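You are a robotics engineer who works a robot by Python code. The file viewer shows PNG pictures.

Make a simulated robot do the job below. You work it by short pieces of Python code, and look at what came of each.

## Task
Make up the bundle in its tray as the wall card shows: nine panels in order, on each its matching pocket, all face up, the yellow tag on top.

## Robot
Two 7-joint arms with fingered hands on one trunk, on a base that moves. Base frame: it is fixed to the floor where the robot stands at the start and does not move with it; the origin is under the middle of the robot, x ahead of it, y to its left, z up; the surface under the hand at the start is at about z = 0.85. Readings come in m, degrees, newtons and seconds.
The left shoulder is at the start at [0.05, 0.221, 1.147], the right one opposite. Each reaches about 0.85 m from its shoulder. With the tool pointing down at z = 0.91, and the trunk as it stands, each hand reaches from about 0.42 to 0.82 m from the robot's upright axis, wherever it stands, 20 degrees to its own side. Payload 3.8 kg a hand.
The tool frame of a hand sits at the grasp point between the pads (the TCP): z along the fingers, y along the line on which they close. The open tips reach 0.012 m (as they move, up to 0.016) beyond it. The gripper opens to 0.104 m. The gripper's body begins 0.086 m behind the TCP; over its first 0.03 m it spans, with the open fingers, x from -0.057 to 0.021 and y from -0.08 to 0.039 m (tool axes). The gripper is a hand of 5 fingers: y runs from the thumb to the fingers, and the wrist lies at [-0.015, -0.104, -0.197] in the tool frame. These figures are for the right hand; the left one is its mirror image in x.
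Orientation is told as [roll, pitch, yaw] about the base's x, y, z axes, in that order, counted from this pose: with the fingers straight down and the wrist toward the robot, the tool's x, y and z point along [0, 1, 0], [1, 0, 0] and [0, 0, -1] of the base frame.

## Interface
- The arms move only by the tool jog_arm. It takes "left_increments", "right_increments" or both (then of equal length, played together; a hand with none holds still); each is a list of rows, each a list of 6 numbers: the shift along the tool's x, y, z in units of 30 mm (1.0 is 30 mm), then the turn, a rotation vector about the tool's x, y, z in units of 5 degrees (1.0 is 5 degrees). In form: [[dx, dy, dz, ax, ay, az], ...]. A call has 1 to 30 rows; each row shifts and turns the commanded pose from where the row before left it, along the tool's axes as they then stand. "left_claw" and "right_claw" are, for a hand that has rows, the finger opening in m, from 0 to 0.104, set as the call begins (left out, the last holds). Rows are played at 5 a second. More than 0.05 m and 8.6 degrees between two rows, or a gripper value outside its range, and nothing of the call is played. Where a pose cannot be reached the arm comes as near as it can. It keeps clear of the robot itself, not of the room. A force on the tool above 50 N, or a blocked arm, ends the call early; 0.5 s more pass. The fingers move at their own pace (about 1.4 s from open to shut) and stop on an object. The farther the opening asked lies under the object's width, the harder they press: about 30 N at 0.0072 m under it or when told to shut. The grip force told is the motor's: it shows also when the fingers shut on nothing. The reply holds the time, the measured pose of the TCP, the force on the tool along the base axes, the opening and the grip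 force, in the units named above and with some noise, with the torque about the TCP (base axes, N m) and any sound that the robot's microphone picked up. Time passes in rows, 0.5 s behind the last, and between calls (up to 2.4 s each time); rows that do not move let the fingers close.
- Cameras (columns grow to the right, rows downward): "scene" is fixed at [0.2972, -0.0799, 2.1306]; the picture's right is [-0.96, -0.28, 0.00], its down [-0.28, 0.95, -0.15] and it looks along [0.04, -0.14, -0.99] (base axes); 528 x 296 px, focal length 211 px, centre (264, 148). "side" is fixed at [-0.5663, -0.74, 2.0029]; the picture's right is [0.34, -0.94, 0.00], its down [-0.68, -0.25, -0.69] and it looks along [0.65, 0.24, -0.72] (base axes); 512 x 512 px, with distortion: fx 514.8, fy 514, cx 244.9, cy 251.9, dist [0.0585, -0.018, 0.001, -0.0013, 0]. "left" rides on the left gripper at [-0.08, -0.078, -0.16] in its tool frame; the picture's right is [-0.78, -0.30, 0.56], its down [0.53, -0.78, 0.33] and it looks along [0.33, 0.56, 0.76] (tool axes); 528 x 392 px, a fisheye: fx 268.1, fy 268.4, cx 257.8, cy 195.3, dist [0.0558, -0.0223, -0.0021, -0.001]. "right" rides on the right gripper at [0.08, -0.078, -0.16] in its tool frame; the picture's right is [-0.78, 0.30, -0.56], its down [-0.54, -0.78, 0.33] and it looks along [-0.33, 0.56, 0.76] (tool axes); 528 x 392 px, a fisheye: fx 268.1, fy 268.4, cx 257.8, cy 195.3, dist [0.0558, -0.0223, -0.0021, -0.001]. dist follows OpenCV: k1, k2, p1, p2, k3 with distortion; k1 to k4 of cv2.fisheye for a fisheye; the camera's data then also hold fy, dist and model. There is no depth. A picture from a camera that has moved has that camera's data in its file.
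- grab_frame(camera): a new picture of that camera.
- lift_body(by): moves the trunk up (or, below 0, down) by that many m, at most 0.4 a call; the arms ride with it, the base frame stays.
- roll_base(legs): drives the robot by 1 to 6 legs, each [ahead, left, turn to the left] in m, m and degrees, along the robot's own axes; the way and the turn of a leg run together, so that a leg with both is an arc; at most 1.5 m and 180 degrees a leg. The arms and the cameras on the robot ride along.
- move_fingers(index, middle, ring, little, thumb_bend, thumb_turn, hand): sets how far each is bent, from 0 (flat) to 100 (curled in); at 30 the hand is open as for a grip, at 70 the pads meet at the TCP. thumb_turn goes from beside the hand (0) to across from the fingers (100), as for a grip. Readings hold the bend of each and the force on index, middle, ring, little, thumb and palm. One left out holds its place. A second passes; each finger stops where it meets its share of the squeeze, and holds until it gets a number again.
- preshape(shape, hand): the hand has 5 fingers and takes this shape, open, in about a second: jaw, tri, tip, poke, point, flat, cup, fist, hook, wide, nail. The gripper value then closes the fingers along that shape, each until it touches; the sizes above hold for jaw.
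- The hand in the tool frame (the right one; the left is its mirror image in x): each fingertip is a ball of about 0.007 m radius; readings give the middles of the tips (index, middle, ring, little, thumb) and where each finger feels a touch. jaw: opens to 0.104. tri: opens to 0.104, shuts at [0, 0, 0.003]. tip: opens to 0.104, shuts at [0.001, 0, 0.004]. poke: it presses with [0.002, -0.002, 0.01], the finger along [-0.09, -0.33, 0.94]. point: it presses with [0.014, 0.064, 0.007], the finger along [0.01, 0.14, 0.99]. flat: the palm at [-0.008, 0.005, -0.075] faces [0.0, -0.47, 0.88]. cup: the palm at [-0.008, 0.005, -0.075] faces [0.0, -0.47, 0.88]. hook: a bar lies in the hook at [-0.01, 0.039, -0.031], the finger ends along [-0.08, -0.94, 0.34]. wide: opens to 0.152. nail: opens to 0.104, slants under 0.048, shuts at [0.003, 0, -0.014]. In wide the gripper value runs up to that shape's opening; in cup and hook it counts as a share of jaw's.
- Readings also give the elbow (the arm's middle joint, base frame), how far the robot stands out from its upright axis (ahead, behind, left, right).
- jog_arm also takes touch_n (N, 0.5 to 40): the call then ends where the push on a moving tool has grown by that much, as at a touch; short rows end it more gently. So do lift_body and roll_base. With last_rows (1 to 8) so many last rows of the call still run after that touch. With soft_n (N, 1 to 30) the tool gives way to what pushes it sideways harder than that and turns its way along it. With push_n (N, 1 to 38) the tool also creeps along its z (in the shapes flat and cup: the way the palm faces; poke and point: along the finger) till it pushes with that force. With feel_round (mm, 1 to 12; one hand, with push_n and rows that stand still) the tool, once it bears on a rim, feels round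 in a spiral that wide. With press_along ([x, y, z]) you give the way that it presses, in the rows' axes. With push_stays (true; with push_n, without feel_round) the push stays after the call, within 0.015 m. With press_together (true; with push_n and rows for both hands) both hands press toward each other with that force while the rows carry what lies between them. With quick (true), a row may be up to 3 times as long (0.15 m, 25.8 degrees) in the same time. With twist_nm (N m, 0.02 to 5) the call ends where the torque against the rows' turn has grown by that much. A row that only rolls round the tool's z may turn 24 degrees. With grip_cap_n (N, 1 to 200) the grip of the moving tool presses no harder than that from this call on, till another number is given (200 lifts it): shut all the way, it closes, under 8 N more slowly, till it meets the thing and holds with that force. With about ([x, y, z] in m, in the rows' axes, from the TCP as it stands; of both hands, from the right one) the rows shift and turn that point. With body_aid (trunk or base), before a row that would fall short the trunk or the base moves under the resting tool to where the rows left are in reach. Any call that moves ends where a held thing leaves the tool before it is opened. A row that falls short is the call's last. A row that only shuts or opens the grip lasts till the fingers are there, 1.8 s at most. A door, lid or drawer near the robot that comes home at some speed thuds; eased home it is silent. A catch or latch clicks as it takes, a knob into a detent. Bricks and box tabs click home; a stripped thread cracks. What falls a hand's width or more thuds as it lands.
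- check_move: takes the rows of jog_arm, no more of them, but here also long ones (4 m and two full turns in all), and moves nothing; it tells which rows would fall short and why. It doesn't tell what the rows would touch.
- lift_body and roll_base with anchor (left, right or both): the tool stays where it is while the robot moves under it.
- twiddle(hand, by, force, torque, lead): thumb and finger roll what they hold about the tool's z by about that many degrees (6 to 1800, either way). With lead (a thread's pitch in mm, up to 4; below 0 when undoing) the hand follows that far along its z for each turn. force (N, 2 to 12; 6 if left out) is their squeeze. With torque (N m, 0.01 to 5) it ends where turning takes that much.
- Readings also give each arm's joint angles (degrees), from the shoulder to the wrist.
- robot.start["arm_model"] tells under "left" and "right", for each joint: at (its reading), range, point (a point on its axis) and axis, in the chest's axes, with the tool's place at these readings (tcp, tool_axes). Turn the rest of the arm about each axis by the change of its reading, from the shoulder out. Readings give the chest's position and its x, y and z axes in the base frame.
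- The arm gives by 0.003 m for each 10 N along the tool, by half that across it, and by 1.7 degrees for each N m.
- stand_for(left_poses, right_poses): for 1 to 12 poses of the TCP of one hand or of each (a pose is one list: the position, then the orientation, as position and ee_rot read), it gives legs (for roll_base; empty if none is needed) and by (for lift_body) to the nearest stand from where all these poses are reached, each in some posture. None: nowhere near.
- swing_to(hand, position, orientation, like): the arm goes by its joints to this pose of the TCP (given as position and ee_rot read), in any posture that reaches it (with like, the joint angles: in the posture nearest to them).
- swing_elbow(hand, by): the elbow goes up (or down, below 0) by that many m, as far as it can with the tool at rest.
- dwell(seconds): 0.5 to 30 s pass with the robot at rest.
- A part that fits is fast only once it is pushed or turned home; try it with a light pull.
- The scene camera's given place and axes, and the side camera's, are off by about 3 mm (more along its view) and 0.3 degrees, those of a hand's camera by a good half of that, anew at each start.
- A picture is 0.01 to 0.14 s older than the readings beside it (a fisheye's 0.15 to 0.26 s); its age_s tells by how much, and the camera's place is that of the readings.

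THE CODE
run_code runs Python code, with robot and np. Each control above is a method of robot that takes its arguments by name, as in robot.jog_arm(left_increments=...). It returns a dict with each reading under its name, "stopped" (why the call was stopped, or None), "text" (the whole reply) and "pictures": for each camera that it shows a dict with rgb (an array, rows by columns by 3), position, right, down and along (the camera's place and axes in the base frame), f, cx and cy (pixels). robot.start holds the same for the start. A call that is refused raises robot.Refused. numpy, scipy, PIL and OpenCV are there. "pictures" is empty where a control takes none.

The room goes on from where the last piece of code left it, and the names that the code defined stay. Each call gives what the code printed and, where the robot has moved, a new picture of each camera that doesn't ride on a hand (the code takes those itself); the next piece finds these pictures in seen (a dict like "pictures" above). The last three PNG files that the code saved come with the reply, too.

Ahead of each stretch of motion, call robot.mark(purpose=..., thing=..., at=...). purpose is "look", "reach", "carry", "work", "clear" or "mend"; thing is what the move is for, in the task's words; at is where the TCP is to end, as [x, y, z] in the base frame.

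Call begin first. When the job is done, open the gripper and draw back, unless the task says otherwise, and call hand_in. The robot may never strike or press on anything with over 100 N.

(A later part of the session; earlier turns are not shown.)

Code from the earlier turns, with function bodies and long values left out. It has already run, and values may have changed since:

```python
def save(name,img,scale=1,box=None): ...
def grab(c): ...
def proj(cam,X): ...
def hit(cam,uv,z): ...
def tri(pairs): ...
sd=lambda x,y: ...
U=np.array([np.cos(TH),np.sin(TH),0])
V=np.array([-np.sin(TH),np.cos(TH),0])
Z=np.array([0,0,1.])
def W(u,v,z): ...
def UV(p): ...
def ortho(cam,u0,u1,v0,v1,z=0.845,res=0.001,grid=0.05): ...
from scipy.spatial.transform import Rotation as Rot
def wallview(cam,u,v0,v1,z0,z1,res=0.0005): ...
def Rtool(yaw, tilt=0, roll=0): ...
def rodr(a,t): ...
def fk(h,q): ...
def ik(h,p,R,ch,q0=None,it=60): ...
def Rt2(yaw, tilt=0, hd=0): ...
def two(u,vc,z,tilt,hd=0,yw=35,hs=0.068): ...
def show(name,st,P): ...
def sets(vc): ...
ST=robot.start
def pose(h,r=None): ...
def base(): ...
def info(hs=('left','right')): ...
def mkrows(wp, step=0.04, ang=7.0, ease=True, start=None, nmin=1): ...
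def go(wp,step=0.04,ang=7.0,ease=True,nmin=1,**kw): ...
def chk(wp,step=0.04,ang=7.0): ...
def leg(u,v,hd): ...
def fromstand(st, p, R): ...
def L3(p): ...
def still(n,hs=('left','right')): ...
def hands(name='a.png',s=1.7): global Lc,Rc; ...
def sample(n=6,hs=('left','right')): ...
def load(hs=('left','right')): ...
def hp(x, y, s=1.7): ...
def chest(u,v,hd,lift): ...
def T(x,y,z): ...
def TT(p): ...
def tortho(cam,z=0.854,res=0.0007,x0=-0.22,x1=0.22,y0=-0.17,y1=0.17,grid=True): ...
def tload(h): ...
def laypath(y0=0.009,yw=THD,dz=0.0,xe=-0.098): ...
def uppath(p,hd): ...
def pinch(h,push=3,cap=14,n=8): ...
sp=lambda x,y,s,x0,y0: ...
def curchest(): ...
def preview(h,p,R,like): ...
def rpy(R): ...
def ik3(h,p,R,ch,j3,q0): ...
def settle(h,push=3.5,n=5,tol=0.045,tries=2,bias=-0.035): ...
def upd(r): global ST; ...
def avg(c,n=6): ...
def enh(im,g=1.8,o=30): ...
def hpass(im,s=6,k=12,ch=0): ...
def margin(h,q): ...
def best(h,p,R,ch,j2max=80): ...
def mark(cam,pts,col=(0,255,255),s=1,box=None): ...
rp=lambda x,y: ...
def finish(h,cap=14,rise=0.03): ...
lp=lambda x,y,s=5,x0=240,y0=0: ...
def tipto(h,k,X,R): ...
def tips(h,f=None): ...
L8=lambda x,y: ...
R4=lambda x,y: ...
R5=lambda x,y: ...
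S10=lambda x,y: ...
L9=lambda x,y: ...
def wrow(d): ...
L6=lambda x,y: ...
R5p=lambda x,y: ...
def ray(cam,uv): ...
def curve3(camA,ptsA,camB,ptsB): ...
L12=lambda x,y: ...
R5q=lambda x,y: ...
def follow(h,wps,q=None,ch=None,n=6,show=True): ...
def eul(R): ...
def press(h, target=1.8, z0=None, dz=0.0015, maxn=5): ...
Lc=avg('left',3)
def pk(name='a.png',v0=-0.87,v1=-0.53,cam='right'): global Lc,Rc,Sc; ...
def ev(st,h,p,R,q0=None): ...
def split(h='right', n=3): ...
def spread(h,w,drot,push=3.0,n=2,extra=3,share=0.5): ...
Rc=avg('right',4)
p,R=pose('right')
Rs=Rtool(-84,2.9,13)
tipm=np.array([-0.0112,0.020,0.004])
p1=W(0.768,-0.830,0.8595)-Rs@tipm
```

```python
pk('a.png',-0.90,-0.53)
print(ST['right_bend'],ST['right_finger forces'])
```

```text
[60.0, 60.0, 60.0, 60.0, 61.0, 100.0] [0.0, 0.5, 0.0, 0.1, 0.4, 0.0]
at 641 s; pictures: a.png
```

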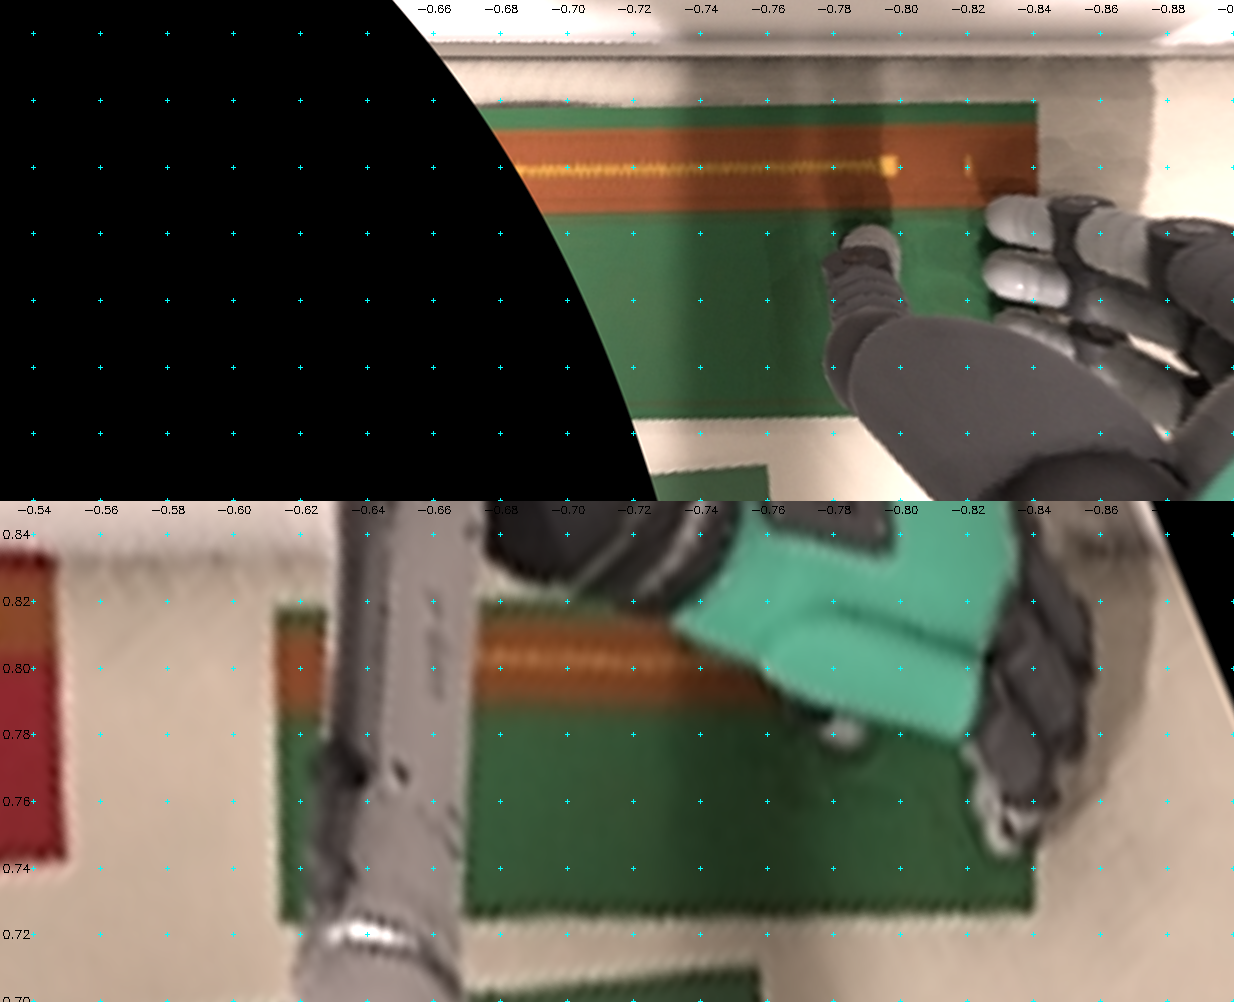

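```python
robot.mark(purpose='work',thing='top green pocket: slide it off the lower one',at=[float(x) for x in pose('right')[0]])
upd(robot.jog_arm(right_increments=[[0,0,0.01,0.1,0,0]]))
upd(robot.move_fingers(thumb_bend=41,hand='right'))
info(['right']);split();print(ST['right_bend'])
```

```text
t 643.2 base [ 0.099 -0.285  9.1  ] chest [-0.0254, -0.3013, 1.2135] [0.9708, -0.2267, -0.0785]
right uvz [ 0.7758 -0.8083  0.8648] rot [ 13.3  -2.3 -84.1] F [-0.7, 0.0, 4.5] w 0.0505 g 0.5 ff [0.1, 1.8, 0.0, 0.1, 0.0, 0.0] q [ 61  47 -52  42  26 -68  98] el [ 0.38 -0.67  1.11]
  F 5.31 tx -0.055 thumb 0.83 fingers 4.48 Fuv [-0.29 -0.69] w 0.0505 tips [[np.float64(0.7691), np.float64(-0.8298), np.float64(0.8592)], [np.float64(0.7517), np.float64(-0.8322), np.float64(0.8599)], [np.float64(0.7685), np.float64(-0.7654), np.float64(0.8599)]]
[60.0, 60.0, 60.0, 60.0, 43.0, 100.0]
at 643 s; pictures: scene, side
```

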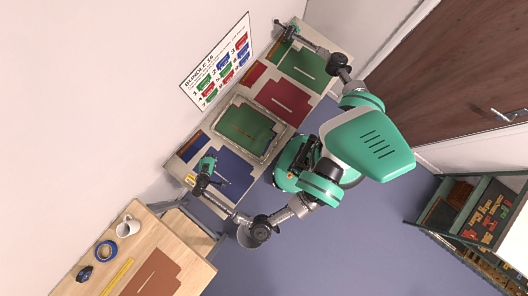

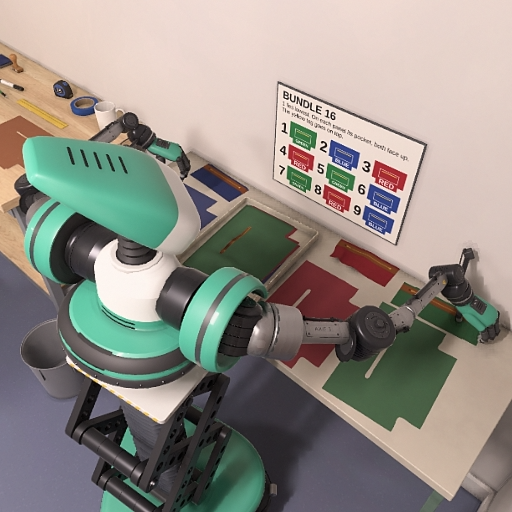

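```python
pk('a.png',-0.90,-0.53)
```

```text
at 643 s; pictures: a.png
```

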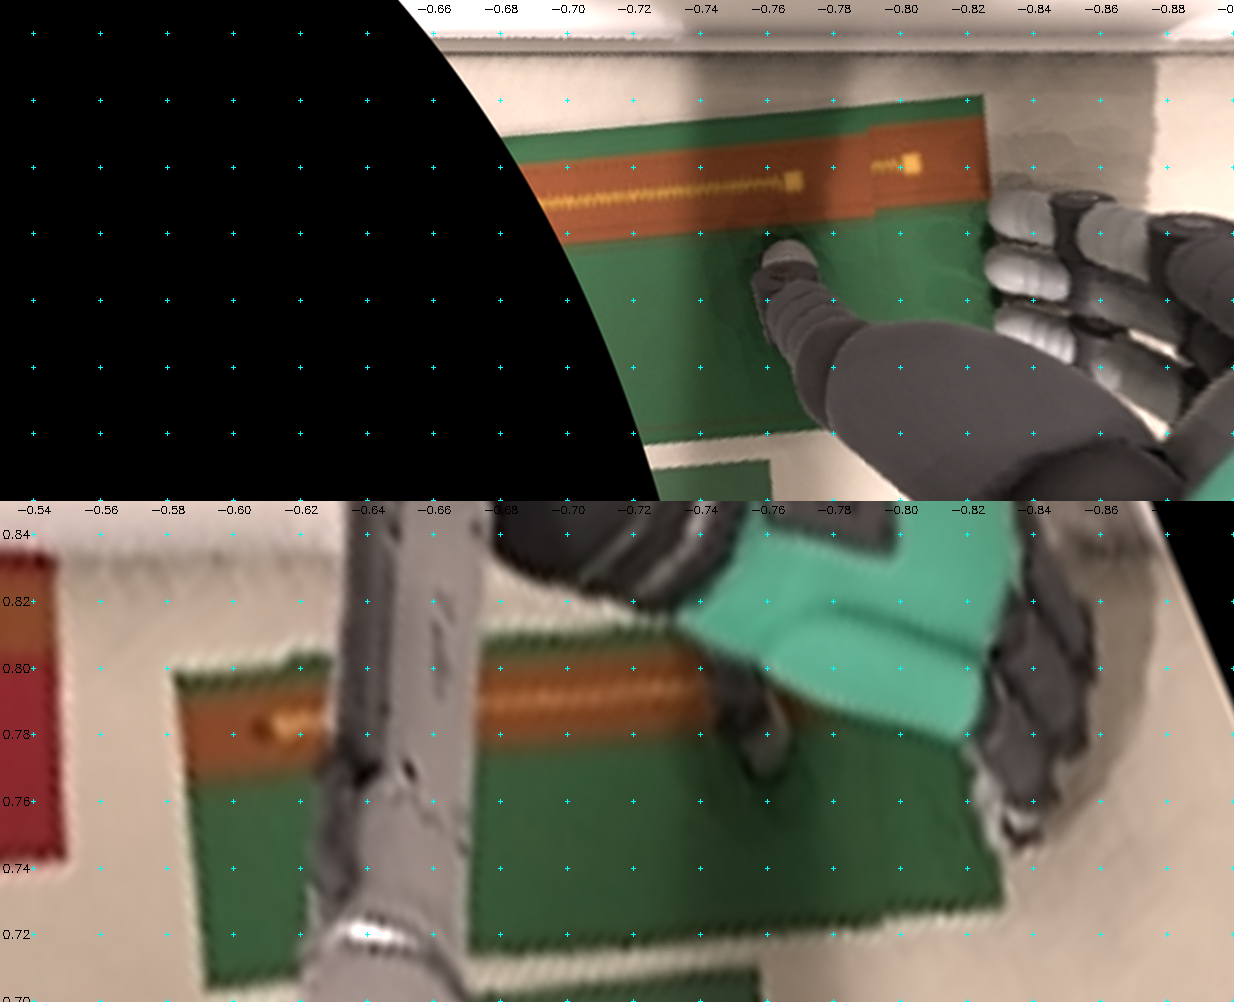

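```python
p,R=pose('right')
Rd=Rtool(-85,4.2,7)
tipt=np.array([0,-0.0377,0.003])
p1=W(0.753,-0.603,0.8645)-Rd@tipt;print(UV(p1))
robot.mark(purpose='reach',thing='top green pocket',at=[float(x) for x in p1])
upd(robot.jog_arm(right_increments=[list(R.T@(0.008*Z)/0.03)+[0,0,0]]))
go({'right':[(p+0.022*Z+0.04*V-0.005*U,R),(p1+0.018*Z-0.03*V,Rd),(p1,Rd)]},step=0.03,right_claw=0.06)
info(['right']);print(tips('right'))
```

```text
[ 0.75589372 -0.6402703   0.87023072]
STOPPED: stopped in row 1 (right hand): the held thing left the tool; the commanded pose is now the measured one
t 646.3 base [ 0.099 -0.285  9.   ] chest [-0.025, -0.3012, 1.2138] [0.9708, -0.2268, -0.0782]
right uvz [ 0.7558 -0.642   0.87  ] rot [  6.8  -4.  -84.9] F [-0.4, 0.7, -0.4] w 0.0606 g 0.1 ff [0.1, 0.1, 0.0, 0.0, 0.0, 0.0] q [ 60  40 -56  61  22 -94 110] el [ 0.4  -0.63  1.09]
[array([ 0.7651, -0.6786,  0.8691]), array([ 0.7488, -0.6801,  0.8672]), array([ 0.732 , -0.6816,  0.87  ]), array([ 0.7164, -0.6842,  0.8798]), array([ 0.7525, -0.6036,  0.8642])]
at 646 s; pictures: scene, side
```

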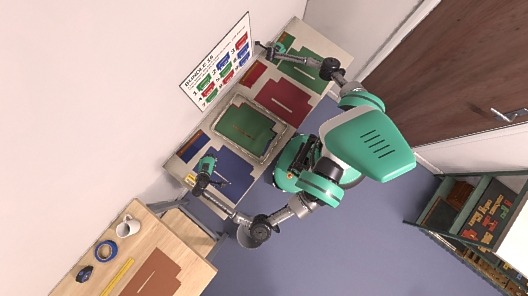

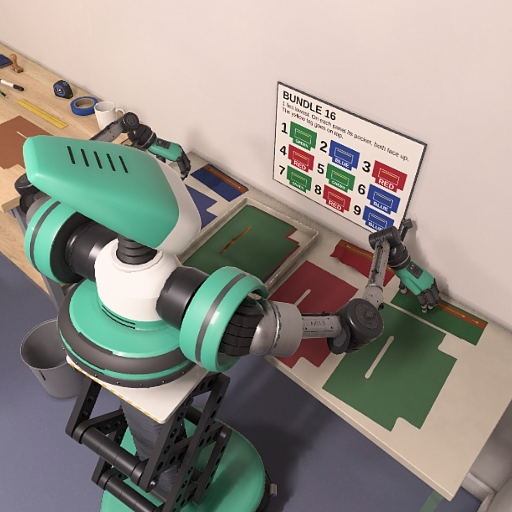

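```python
Rc=avg('right',3);Sc=avg('side',4)
save('a.png',np.vstack([enh(ortho(Rc,0.68,0.85,-0.87,-0.51,0.853,0.0003,0.02),1.5,0),enh(ortho(Sc,0.68,0.85,-0.87,-0.51,0.853,0.0003,0.02),1.2,0)]))
save('b.png',enh(Rc['rgb'],1.4,0),2.5)
```

```text
at 646 s; pictures: a.png, b.png
```

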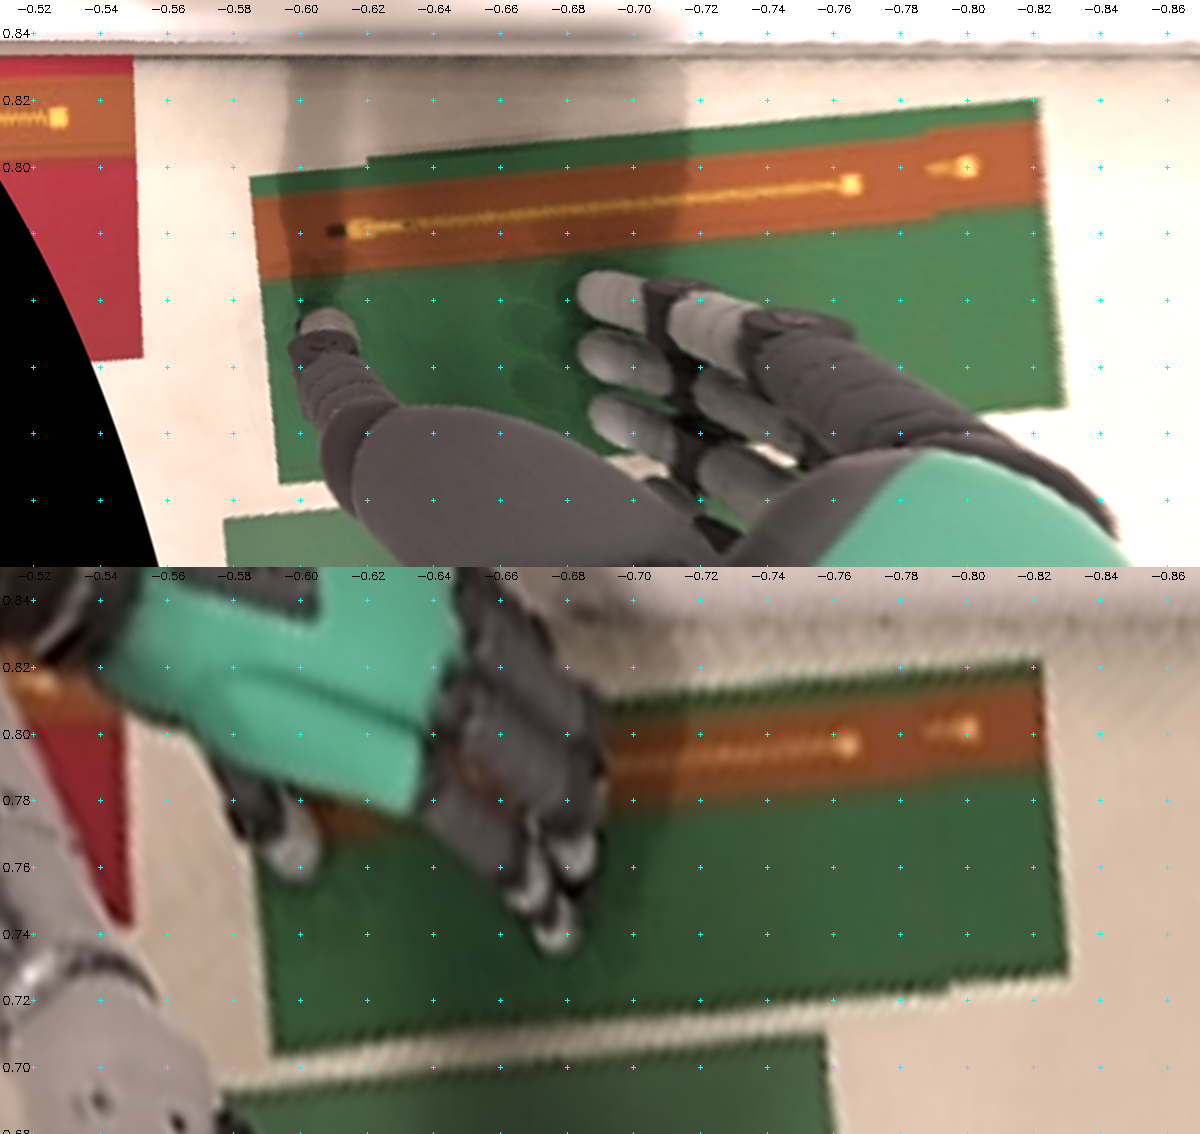

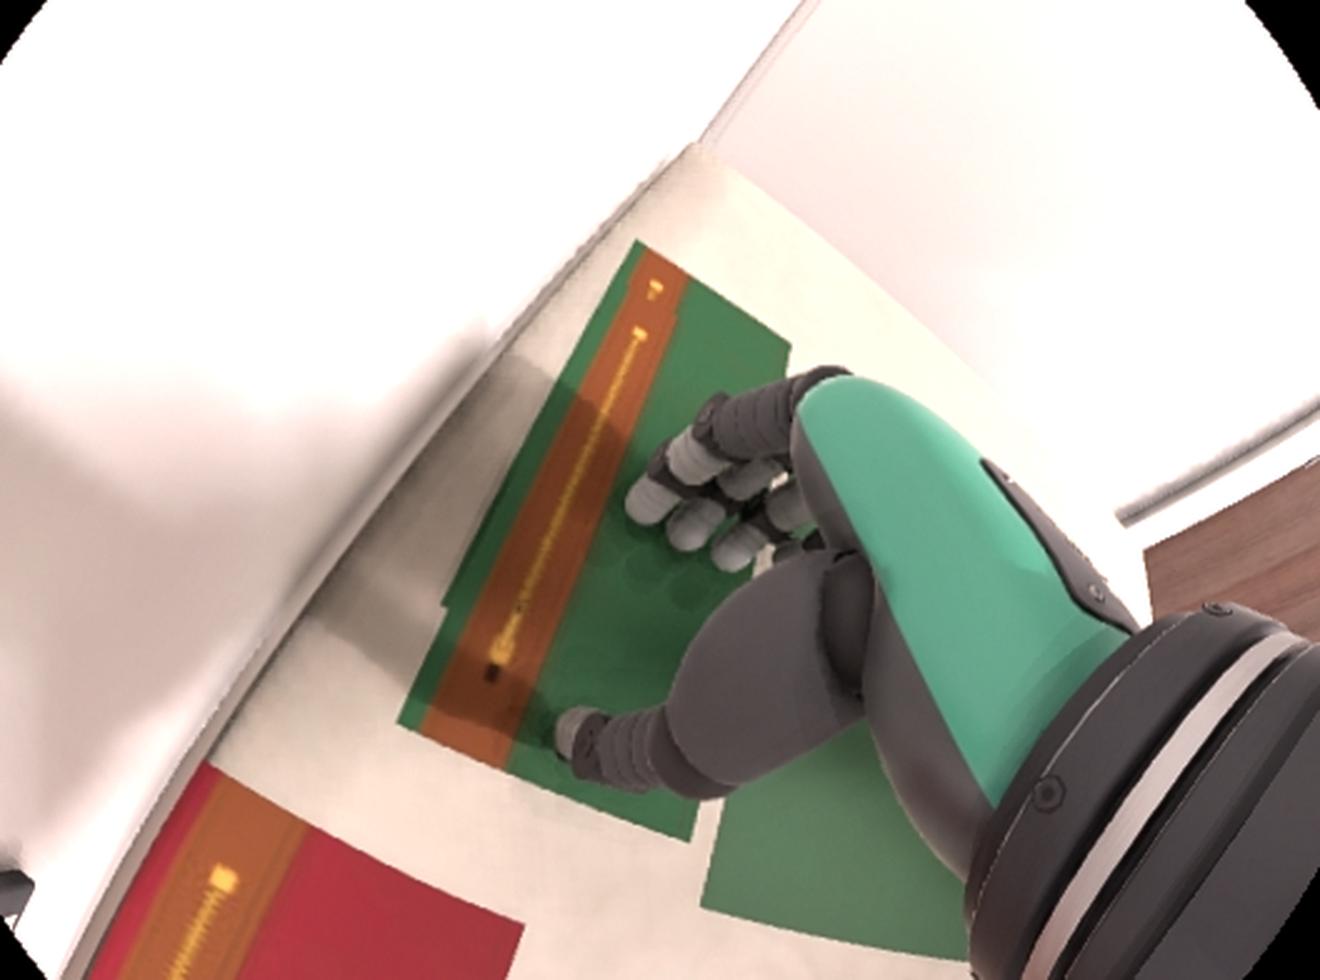

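```python
robot.mark(purpose='work',thing='top green pocket: slide it off the lower one',at=[float(x) for x in W(0.756,-0.612,0.865)])
p,R=pose('right')
go({'right':[(p-0.0052*Z,R)]},step=0.003,ease=False)
upd(robot.jog_arm(**still(3,['right']),push_n=2.0));split()
p,R=pose('right');d=R.T@V/0.03
upd(robot.jog_arm(right_increments=[list(d*s)+[0,0,0] for s in (0.005,0.010,0.010,0.006)]+[[0]*6]*2,push_n=2.0))
split();info(['right'])
def pk2(name='a.png',v0=-0.87,v1=-0.51,cam='right',u0=0.68):
    global Rc,Sc,Lc
    c=avg(cam,3);Sc=avg('side',4)
    if cam=='right': Rc=c
    else: Lc=c
    save(name,np.vstack([enh(ortho(c,u0,0.85,v0,v1,0.853,0.00035,0.02),1.4,0),enh(ortho(Sc,u0,0.85,v0,v1,0.853,0.00035,0.02),1.2,0)]))
```

```text
F 1.48 tx 0.138 thumb 2.54 fingers -1.06 Fuv [-0.12 -0.13] w 0.0606 tips [[np.float64(0.7489), np.float64(-0.6788), np.float64(0.8619)], [np.float64(0.732), np.float64(-0.6803), np.float64(0.8646)], [np.float64(0.7528), np.float64(-0.6023), np.float64(0.859)]]
  F 2.20 tx 0.104 thumb 2.44 fingers -0.24 Fuv [-0.54 -0.73] w 0.06 tips [[np.float64(0.7474), np.float64(-0.6486), np.float64(0.8607)], [np.float64(0.7306), np.float64(-0.6501), np.float64(0.8634)], [np.float64(0.7515), np.float64(-0.5721), np.float64(0.8587)]]
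t 649.6 base [ 0.099 -0.285  9.1  ] chest [-0.0253, -0.3011, 1.2138] [0.9708, -0.2267, -0.078]
right uvz [ 0.7544 -0.6105  0.8636] rot [  6.9  -3.8 -84.9] F [-0.3, -0.9, 3.0] w 0.06 g 0.0 ff [0.0, 0.1, 0.1, 0.1, 0.1, 0.0] q [ 60  36 -56  61  20 -96 112] el [ 0.41 -0.62  1.09]
at 650 s; pictures: scene, side
```

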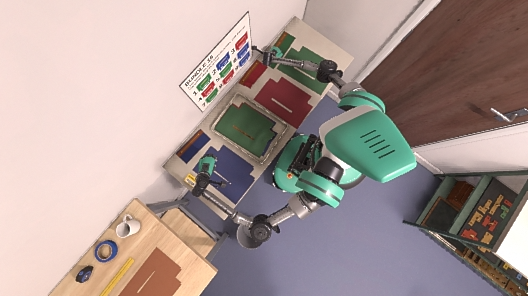

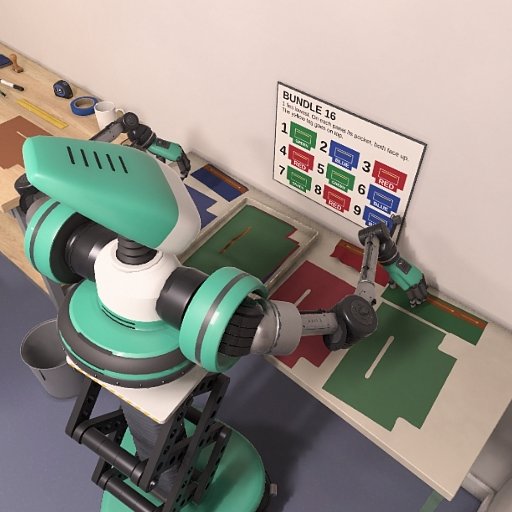

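```python
pk2()
```

```text
at 650 s; pictures: a.png
```

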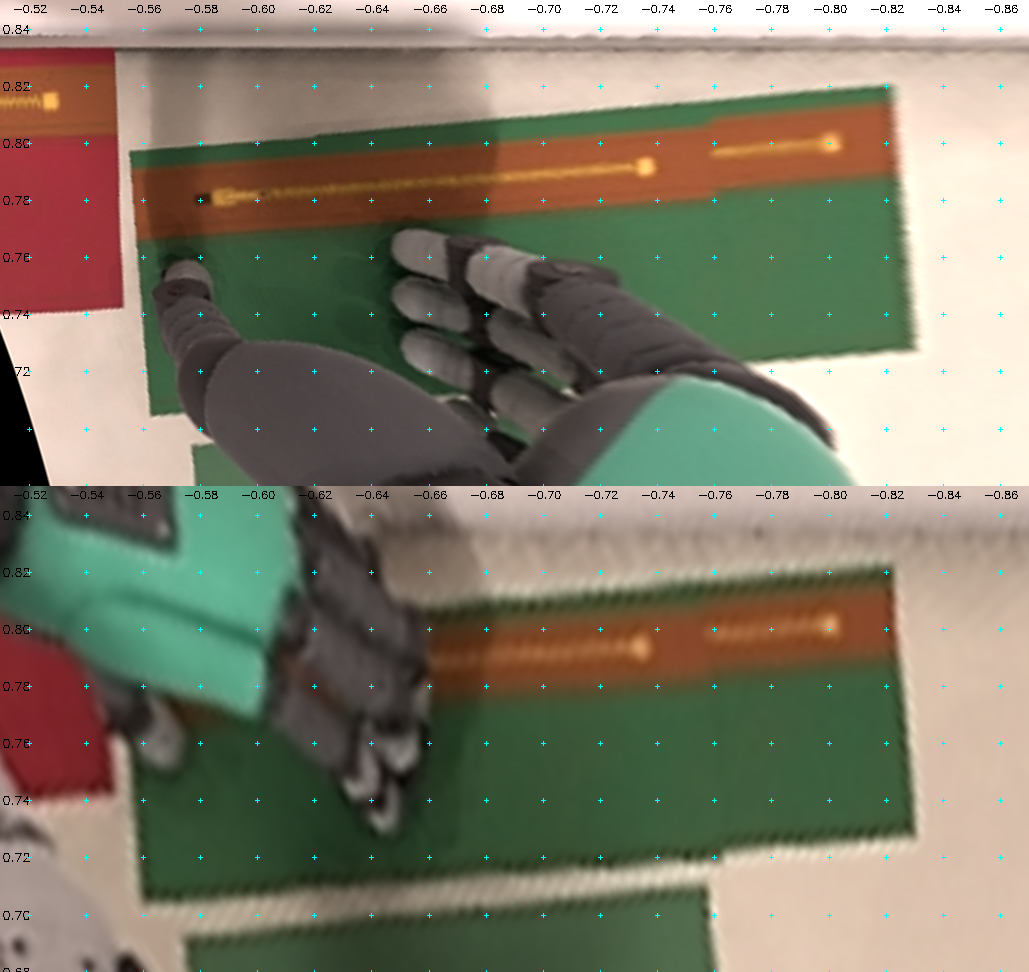

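```python
robot.mark(purpose='reach',thing='green pocket',at=[float(x) for x in W(0.754,-0.604,0.863)])
spread('right',0.047,0.0,push=2.0,n=1,extra=2,share=0.5)
split()
upd(robot.jog_arm(right_increments=[[0,0,0,0.2,0,0]]*2+[[0]*6]*3,about=[0,-0.031,0.01],push_n=3.0))
split();info(['right'])
```

```text
F 1.43 tx 0.042 thumb 1.41 fingers 0.02 Fuv [-0.1   0.38] w 0.0459 tips [[np.float64(0.7477), np.float64(-0.6349), np.float64(0.8607)], [np.float64(0.731), np.float64(-0.6364), np.float64(0.8631)], [np.float64(0.752), np.float64(-0.5738), np.float64(0.8593)]]
  F 2.48 tx 0.006 thumb 1.29 fingers 1.19 Fuv [ 0.01 -0.44] w 0.0476 tips [[np.float64(0.7476), np.float64(-0.6354), np.float64(0.8581)], [np.float64(0.7309), np.float64(-0.6383), np.float64(0.8597)], [np.float64(0.7526), np.float64(-0.5721), np.float64(0.8578)]]
t 652.0 base [ 0.099 -0.285  9.1  ] chest [-0.0252, -0.3011, 1.2138] [0.9708, -0.2267, -0.0781]
right uvz [ 0.7548 -0.6044  0.8623] rot [  6.8  -2.2 -84.9] F [-0.3, -1.0, 1.3] w 0.0476 g 0.1 ff [0.0, 0.0, 0.0, 0.0, 0.0, 0.0] q [ 60  36 -55  61  21 -96 112] el [ 0.4  -0.62  1.09]
at 652 s; pictures: scene, side
```

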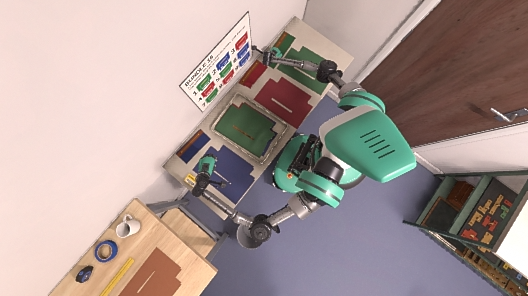

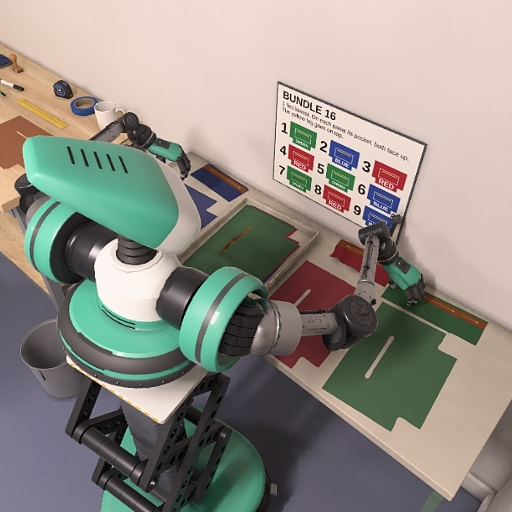

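```python
upd(robot.jog_arm(right_increments=[[0,0,0.01,-0.06,0,0]]+[[0]*6]*3,right_claw=0.022,push_n=3.2))
split()
```

```text
STOPPED: stopped in row 4 (right hand): the held thing left the tool; the commanded pose is now the measured one
  F 3.01 tx 0.005 thumb 1.63 fingers 1.38 Fuv [-0.15 -0.96] w 0.0206 tips [[np.float64(0.7463), np.float64(-0.6221), np.float64(0.8587)], [np.float64(0.7296), np.float64(-0.6253), np.float64(0.86)], [np.float64(0.7543), np.float64(-0.5865), np.float64(0.8586)]]
at 654 s; pictures: scene, side
```

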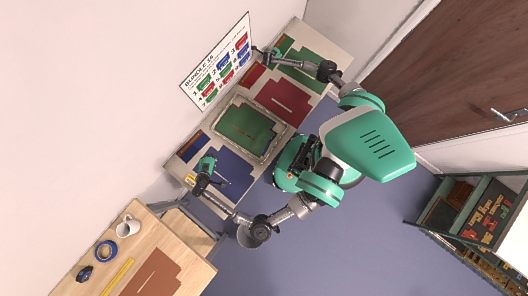

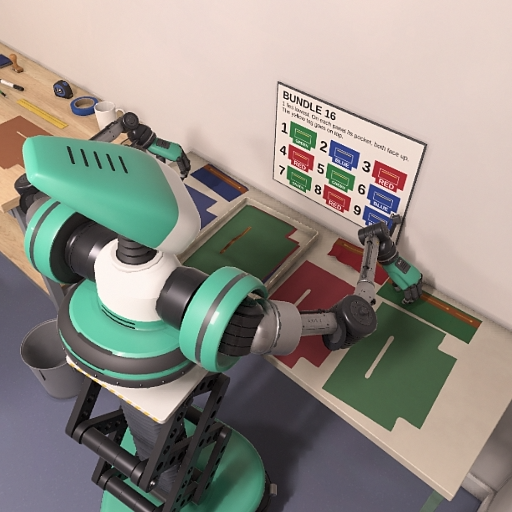

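```python
pk2()
save('b.png',enh(Rc['rgb'],1.4,0),4,(120,90,380,350))
```

```text
at 654 s; pictures: a.png, b.png
```

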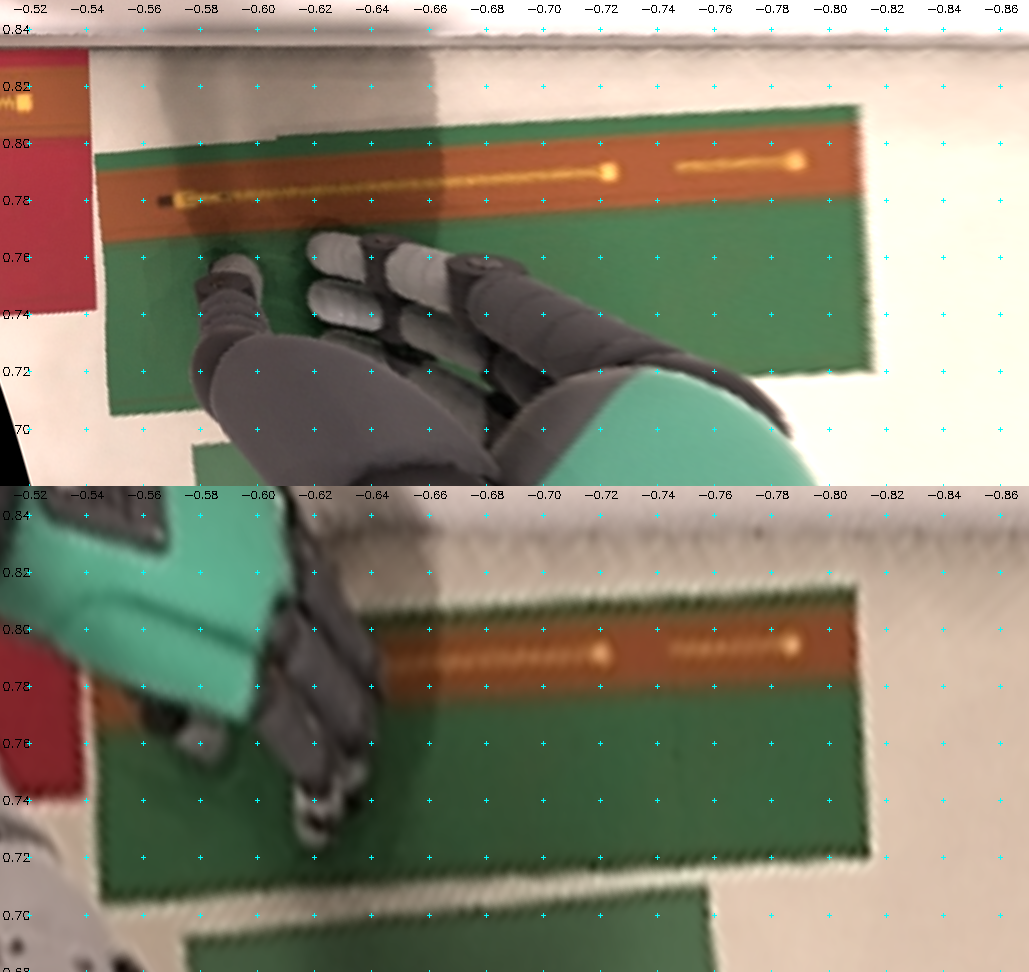

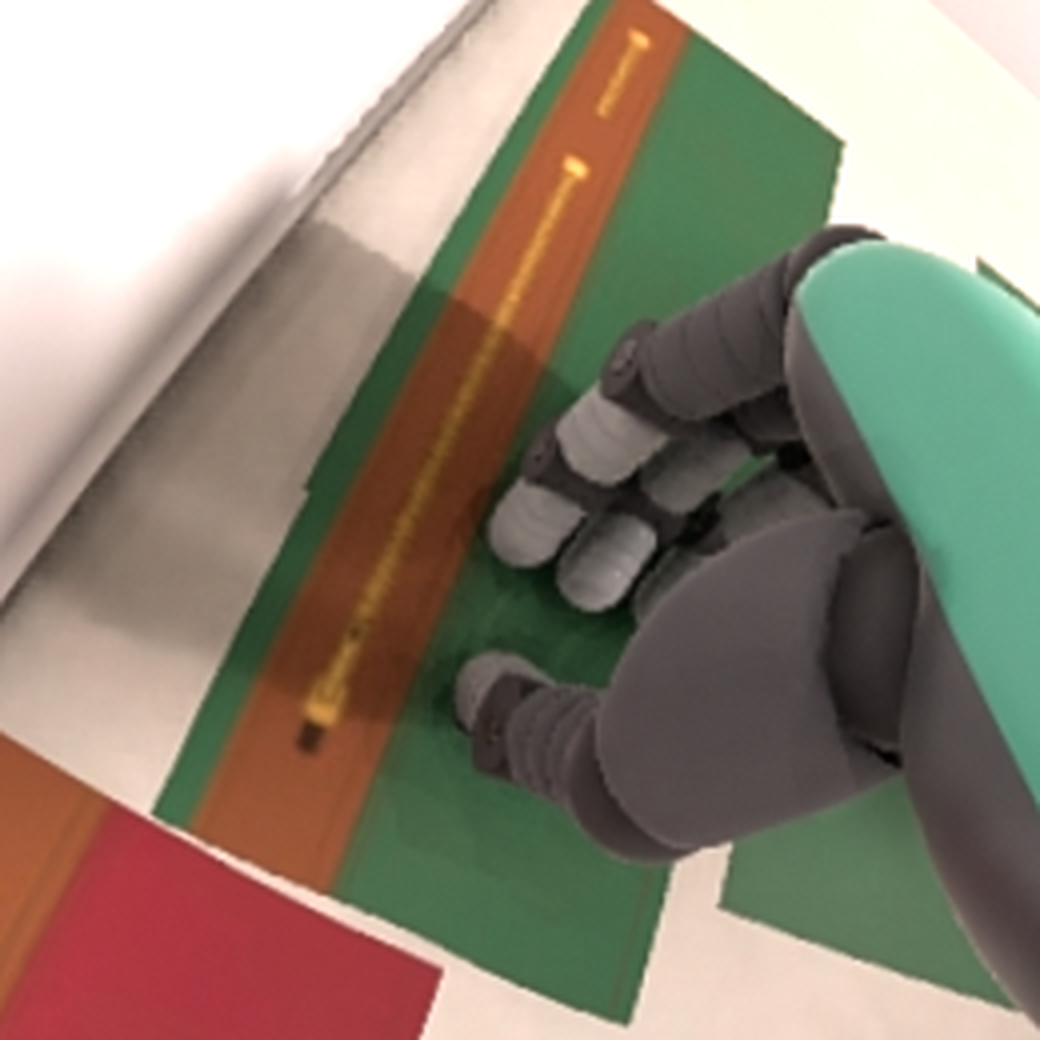

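```python
p,R=pose('right')
Rd=Rtool(-85.5,1.8,7)
tipt=np.array([0,-0.0517,0.0025])
p1=W(0.753,-0.561,0.8600)-Rd@tipt;print(UV(p1))
robot.mark(purpose='mend',thing='green pocket: wider pinch',at=[float(x) for x in p1])
upd(robot.jog_arm(right_increments=[list(R.T@(0.006*Z)/0.03)+[0,0,0]]))
go({'right':[(p1+0.005*Z,Rd)]},step=0.003,nmin=4,right_claw=0.088)
go({'right':[(p1-0.001*Z,Rd)]},step=0.003,ease=False)
upd(robot.jog_arm(**still(4,['right']),push_n=4.0));split();info(['right'])
```

```text
[ 0.75674448 -0.6124614   0.86410408]
  F 3.18 tx -0.117 thumb 0.43 fingers 2.75 Fuv [-0.38 -0.15] w 0.0883 tips [[np.float64(0.7513), np.float64(-0.6611), np.float64(0.8577)], [np.float64(0.7352), np.float64(-0.6622), np.float64(0.8591)], [np.float64(0.7532), np.float64(-0.5577), np.float64(0.8576)]]
t 657.3 base [ 0.099 -0.285  9.1  ] chest [-0.0255, -0.3007, 1.2138] [0.9708, -0.2268, -0.0776]
right uvz [ 0.7573 -0.6096  0.8615] rot [  6.8  -1.9 -85.5] F [-0.5, 0.5, 4.4] w 0.0883 g 0.0 ff [0.1, 0.0, 0.0, 0.0, 0.1, 0.0] q [ 60  36 -54  60  21 -95 112] el [ 0.4  -0.62  1.09]
at 657 s; pictures: scene, side
```

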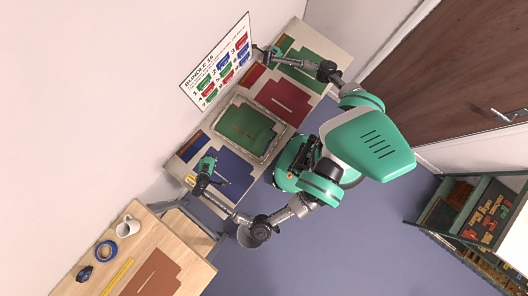

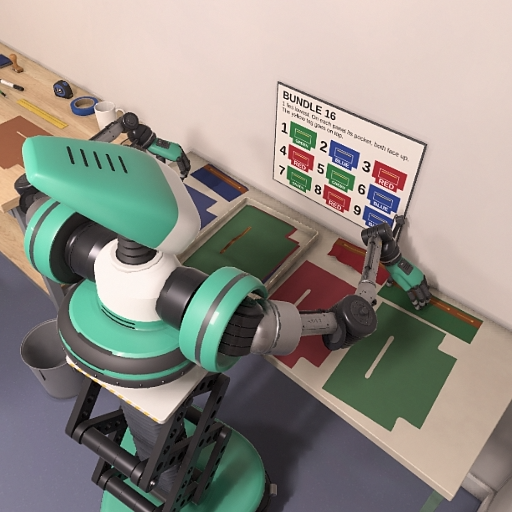

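```python
upd(robot.jog_arm(right_increments=[[0,0,0,-0.12,0,0]]+[[0]*6]*3,push_n=4.2));Ft,Ff=split()
if Ft<1.9:
    upd(robot.jog_arm(right_increments=[[0,0,0,-0.07,0,0]]+[[0]*6]*2,push_n=4.2));Ft,Ff=split()
upd(robot.jog_arm(right_increments=[[0,0.1,0,-0.06,0,0]]*2+[[0]*6]*2,right_claw=0.062,push_n=4.2))
split();info(['right'])
```

```text
F 4.38 tx 0.006 thumb 2.23 fingers 2.15 Fuv [-0.33 -0.1 ] w 0.0873 tips [[np.float64(0.7509), np.float64(-0.6629), np.float64(0.8574)], [np.float64(0.7349), np.float64(-0.6639), np.float64(0.8588)], [np.float64(0.7529), np.float64(-0.5595), np.float64(0.8572)]]
  F 4.07 tx 0.005 thumb 2.37 fingers 1.70 Fuv [0.2  0.15] w 0.0445 tips [[np.float64(0.7504), np.float64(-0.6491), np.float64(0.8577)], [np.float64(0.7346), np.float64(-0.6463), np.float64(0.8585)], [np.float64(0.7567), np.float64(-0.5917), np.float64(0.8587)]]
t 659.6 base [ 0.099 -0.285  9.   ] chest [-0.0254, -0.302, 1.2141] [0.9708, -0.2269, -0.0778]
right uvz [ 0.7585 -0.6165  0.862 ] rot [  7.   -2.6 -85.4] F [-0.2, -0.3, 3.5] w 0.0445 g 2.5 ff [0.1, 0.0, 0.1, 0.0, 0.0, 0.0] q [ 60  36 -54  59  21 -95 111] el [ 0.4  -0.62  1.09]
at 660 s; pictures: scene, side
```

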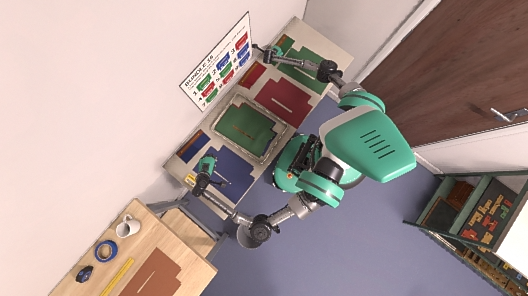

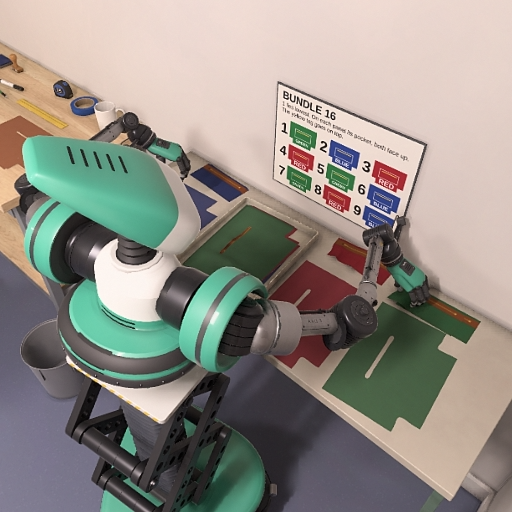

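```python
pk2()
save('b.png',enh(Rc['rgb'],1.4,0),4,(120,90,380,350))
```

```text
at 660 s; pictures: a.png, b.png
```

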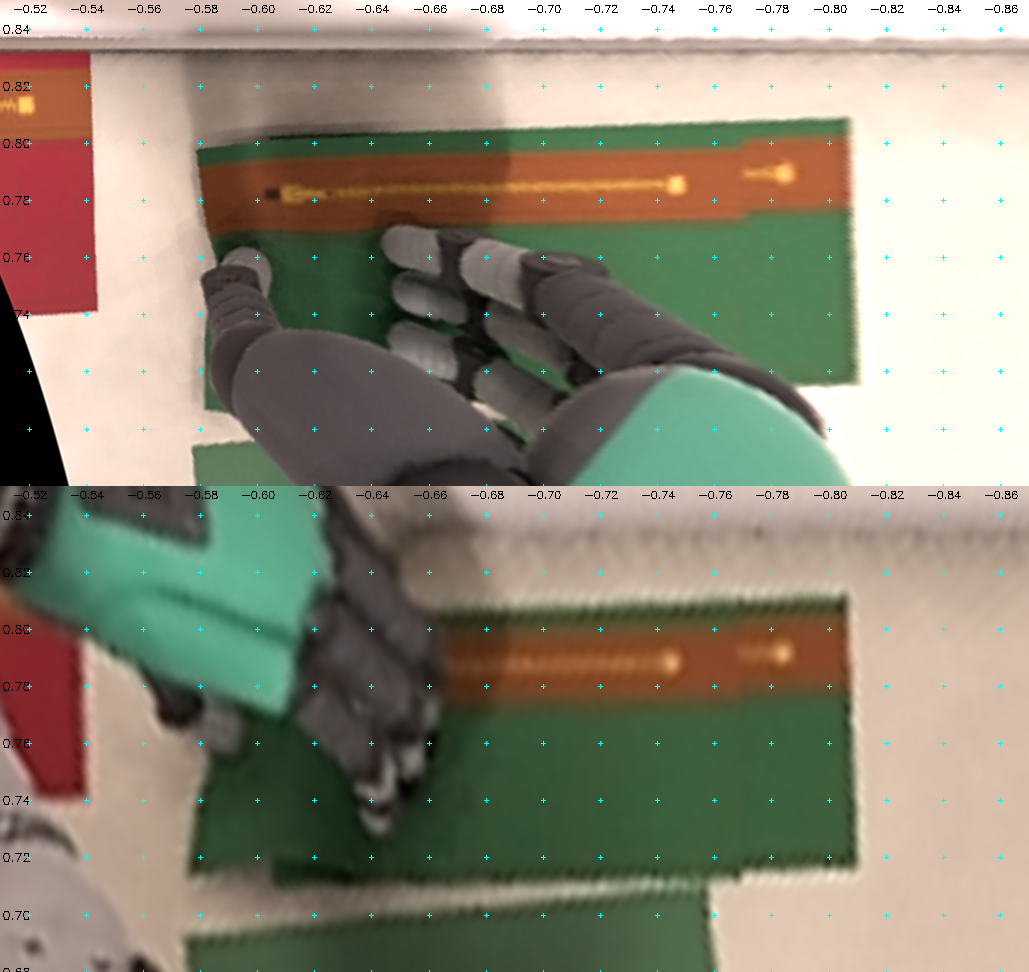

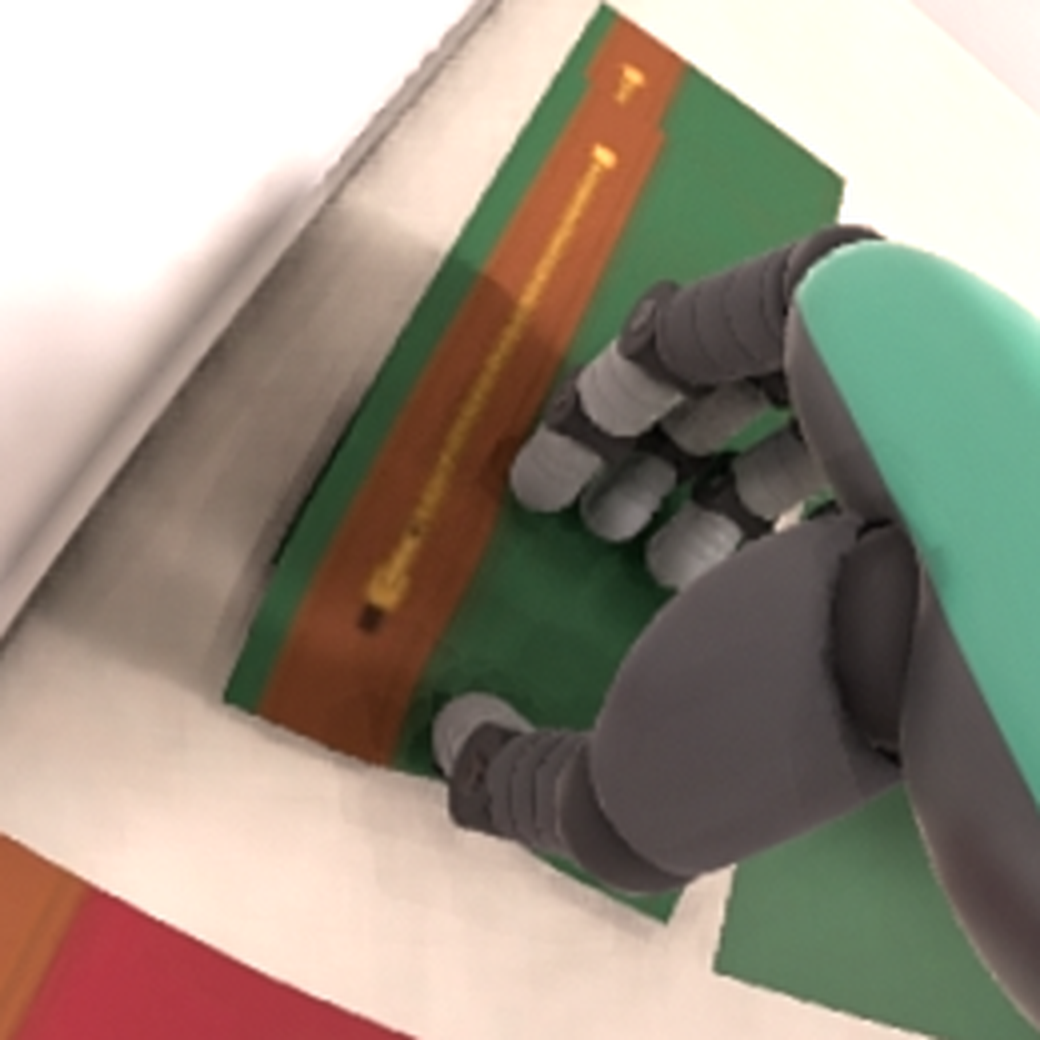

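```python
robot.mark(purpose='mend',thing='green pockets: make room to part them',at=[float(x) for x in W(0.769,-0.70,0.864)])
def rotrows(h,Rn,n):
    p,R=pose(h);rv=np.degrees(Rot.from_matrix(R.T@Rn).as_rotvec())/5/n
    return [[0,0,0]+[float(x) for x in rv]]*n
Rn=Rtool(-85.5,-0.3,9.5)
upd(robot.jog_arm(right_increments=rotrows('right',Rn,2)+[[0]*6]*1,about=[-0.011,0.032,0.011],push_n=3.5));split()
p,R=pose('right');d=R.T@(-V+0.13*U)/0.03
upd(robot.jog_arm(right_increments=[list(d*s)+[0,0,0] for s in (0.005,0.010,0.015,0.016,0.016,0.015,0.008)]+[[0]*6]*1,push_n=3.5))
split();info(['right'])
```

```text
STOPPED: stopped in row 3 (right hand): the held thing left the tool; the commanded pose is now the measured one
  F 1.50 tx -0.067 thumb -0.08 fingers 1.58 Fuv [0.05 0.13] w 0.0609 tips [[np.float64(0.75), np.float64(-0.6591), np.float64(0.8584)], [np.float64(0.7328), np.float64(-0.6597), np.float64(0.8597)], [np.float64(0.7553), np.float64(-0.5806), np.float64(0.8608)]]
  F 2.20 tx -0.118 thumb -0.41 fingers 2.61 Fuv [-0.73  1.  ] w 0.0622 tips [[np.float64(0.7621), np.float64(-0.7421), np.float64(0.8601)], [np.float64(0.7464), np.float64(-0.7436), np.float64(0.8615)], [np.float64(0.7669), np.float64(-0.6629), np.float64(0.8623)]]
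t 663.1 base [ 0.099 -0.285  9.1  ] chest [-0.0253, -0.302, 1.2141] [0.9708, -0.2268, -0.0779]
right uvz [ 0.7694 -0.7023  0.8656] rot [  9.2  -0.4 -85.9] F [-0.3, 1.2, 2.2] w 0.0622 g 0.1 ff [0.0, 0.0, 0.0, 0.0, 0.1, 0.0] q [ 59  42 -50  54  23 -85 105] el [ 0.39 -0.65  1.09]
at 663 s; pictures: scene, side
```

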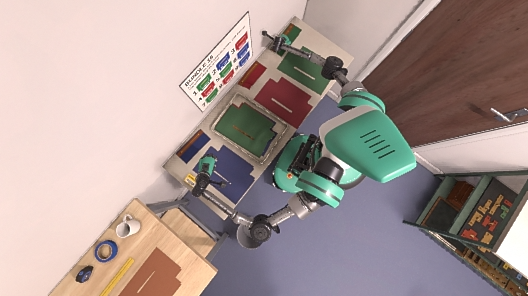

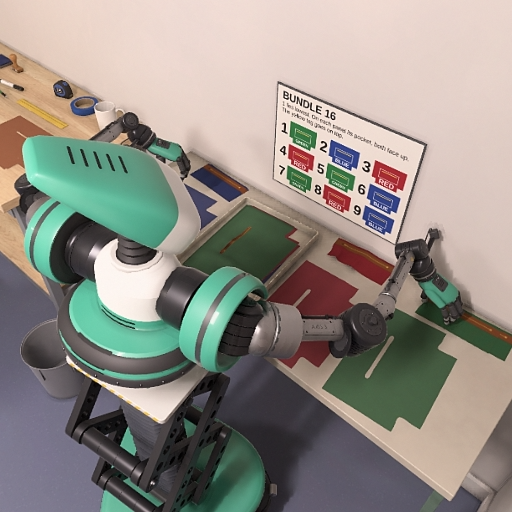

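```python
pk2(v0=-0.92,v1=-0.52)
```

```text
at 663 s; pictures: a.png
```

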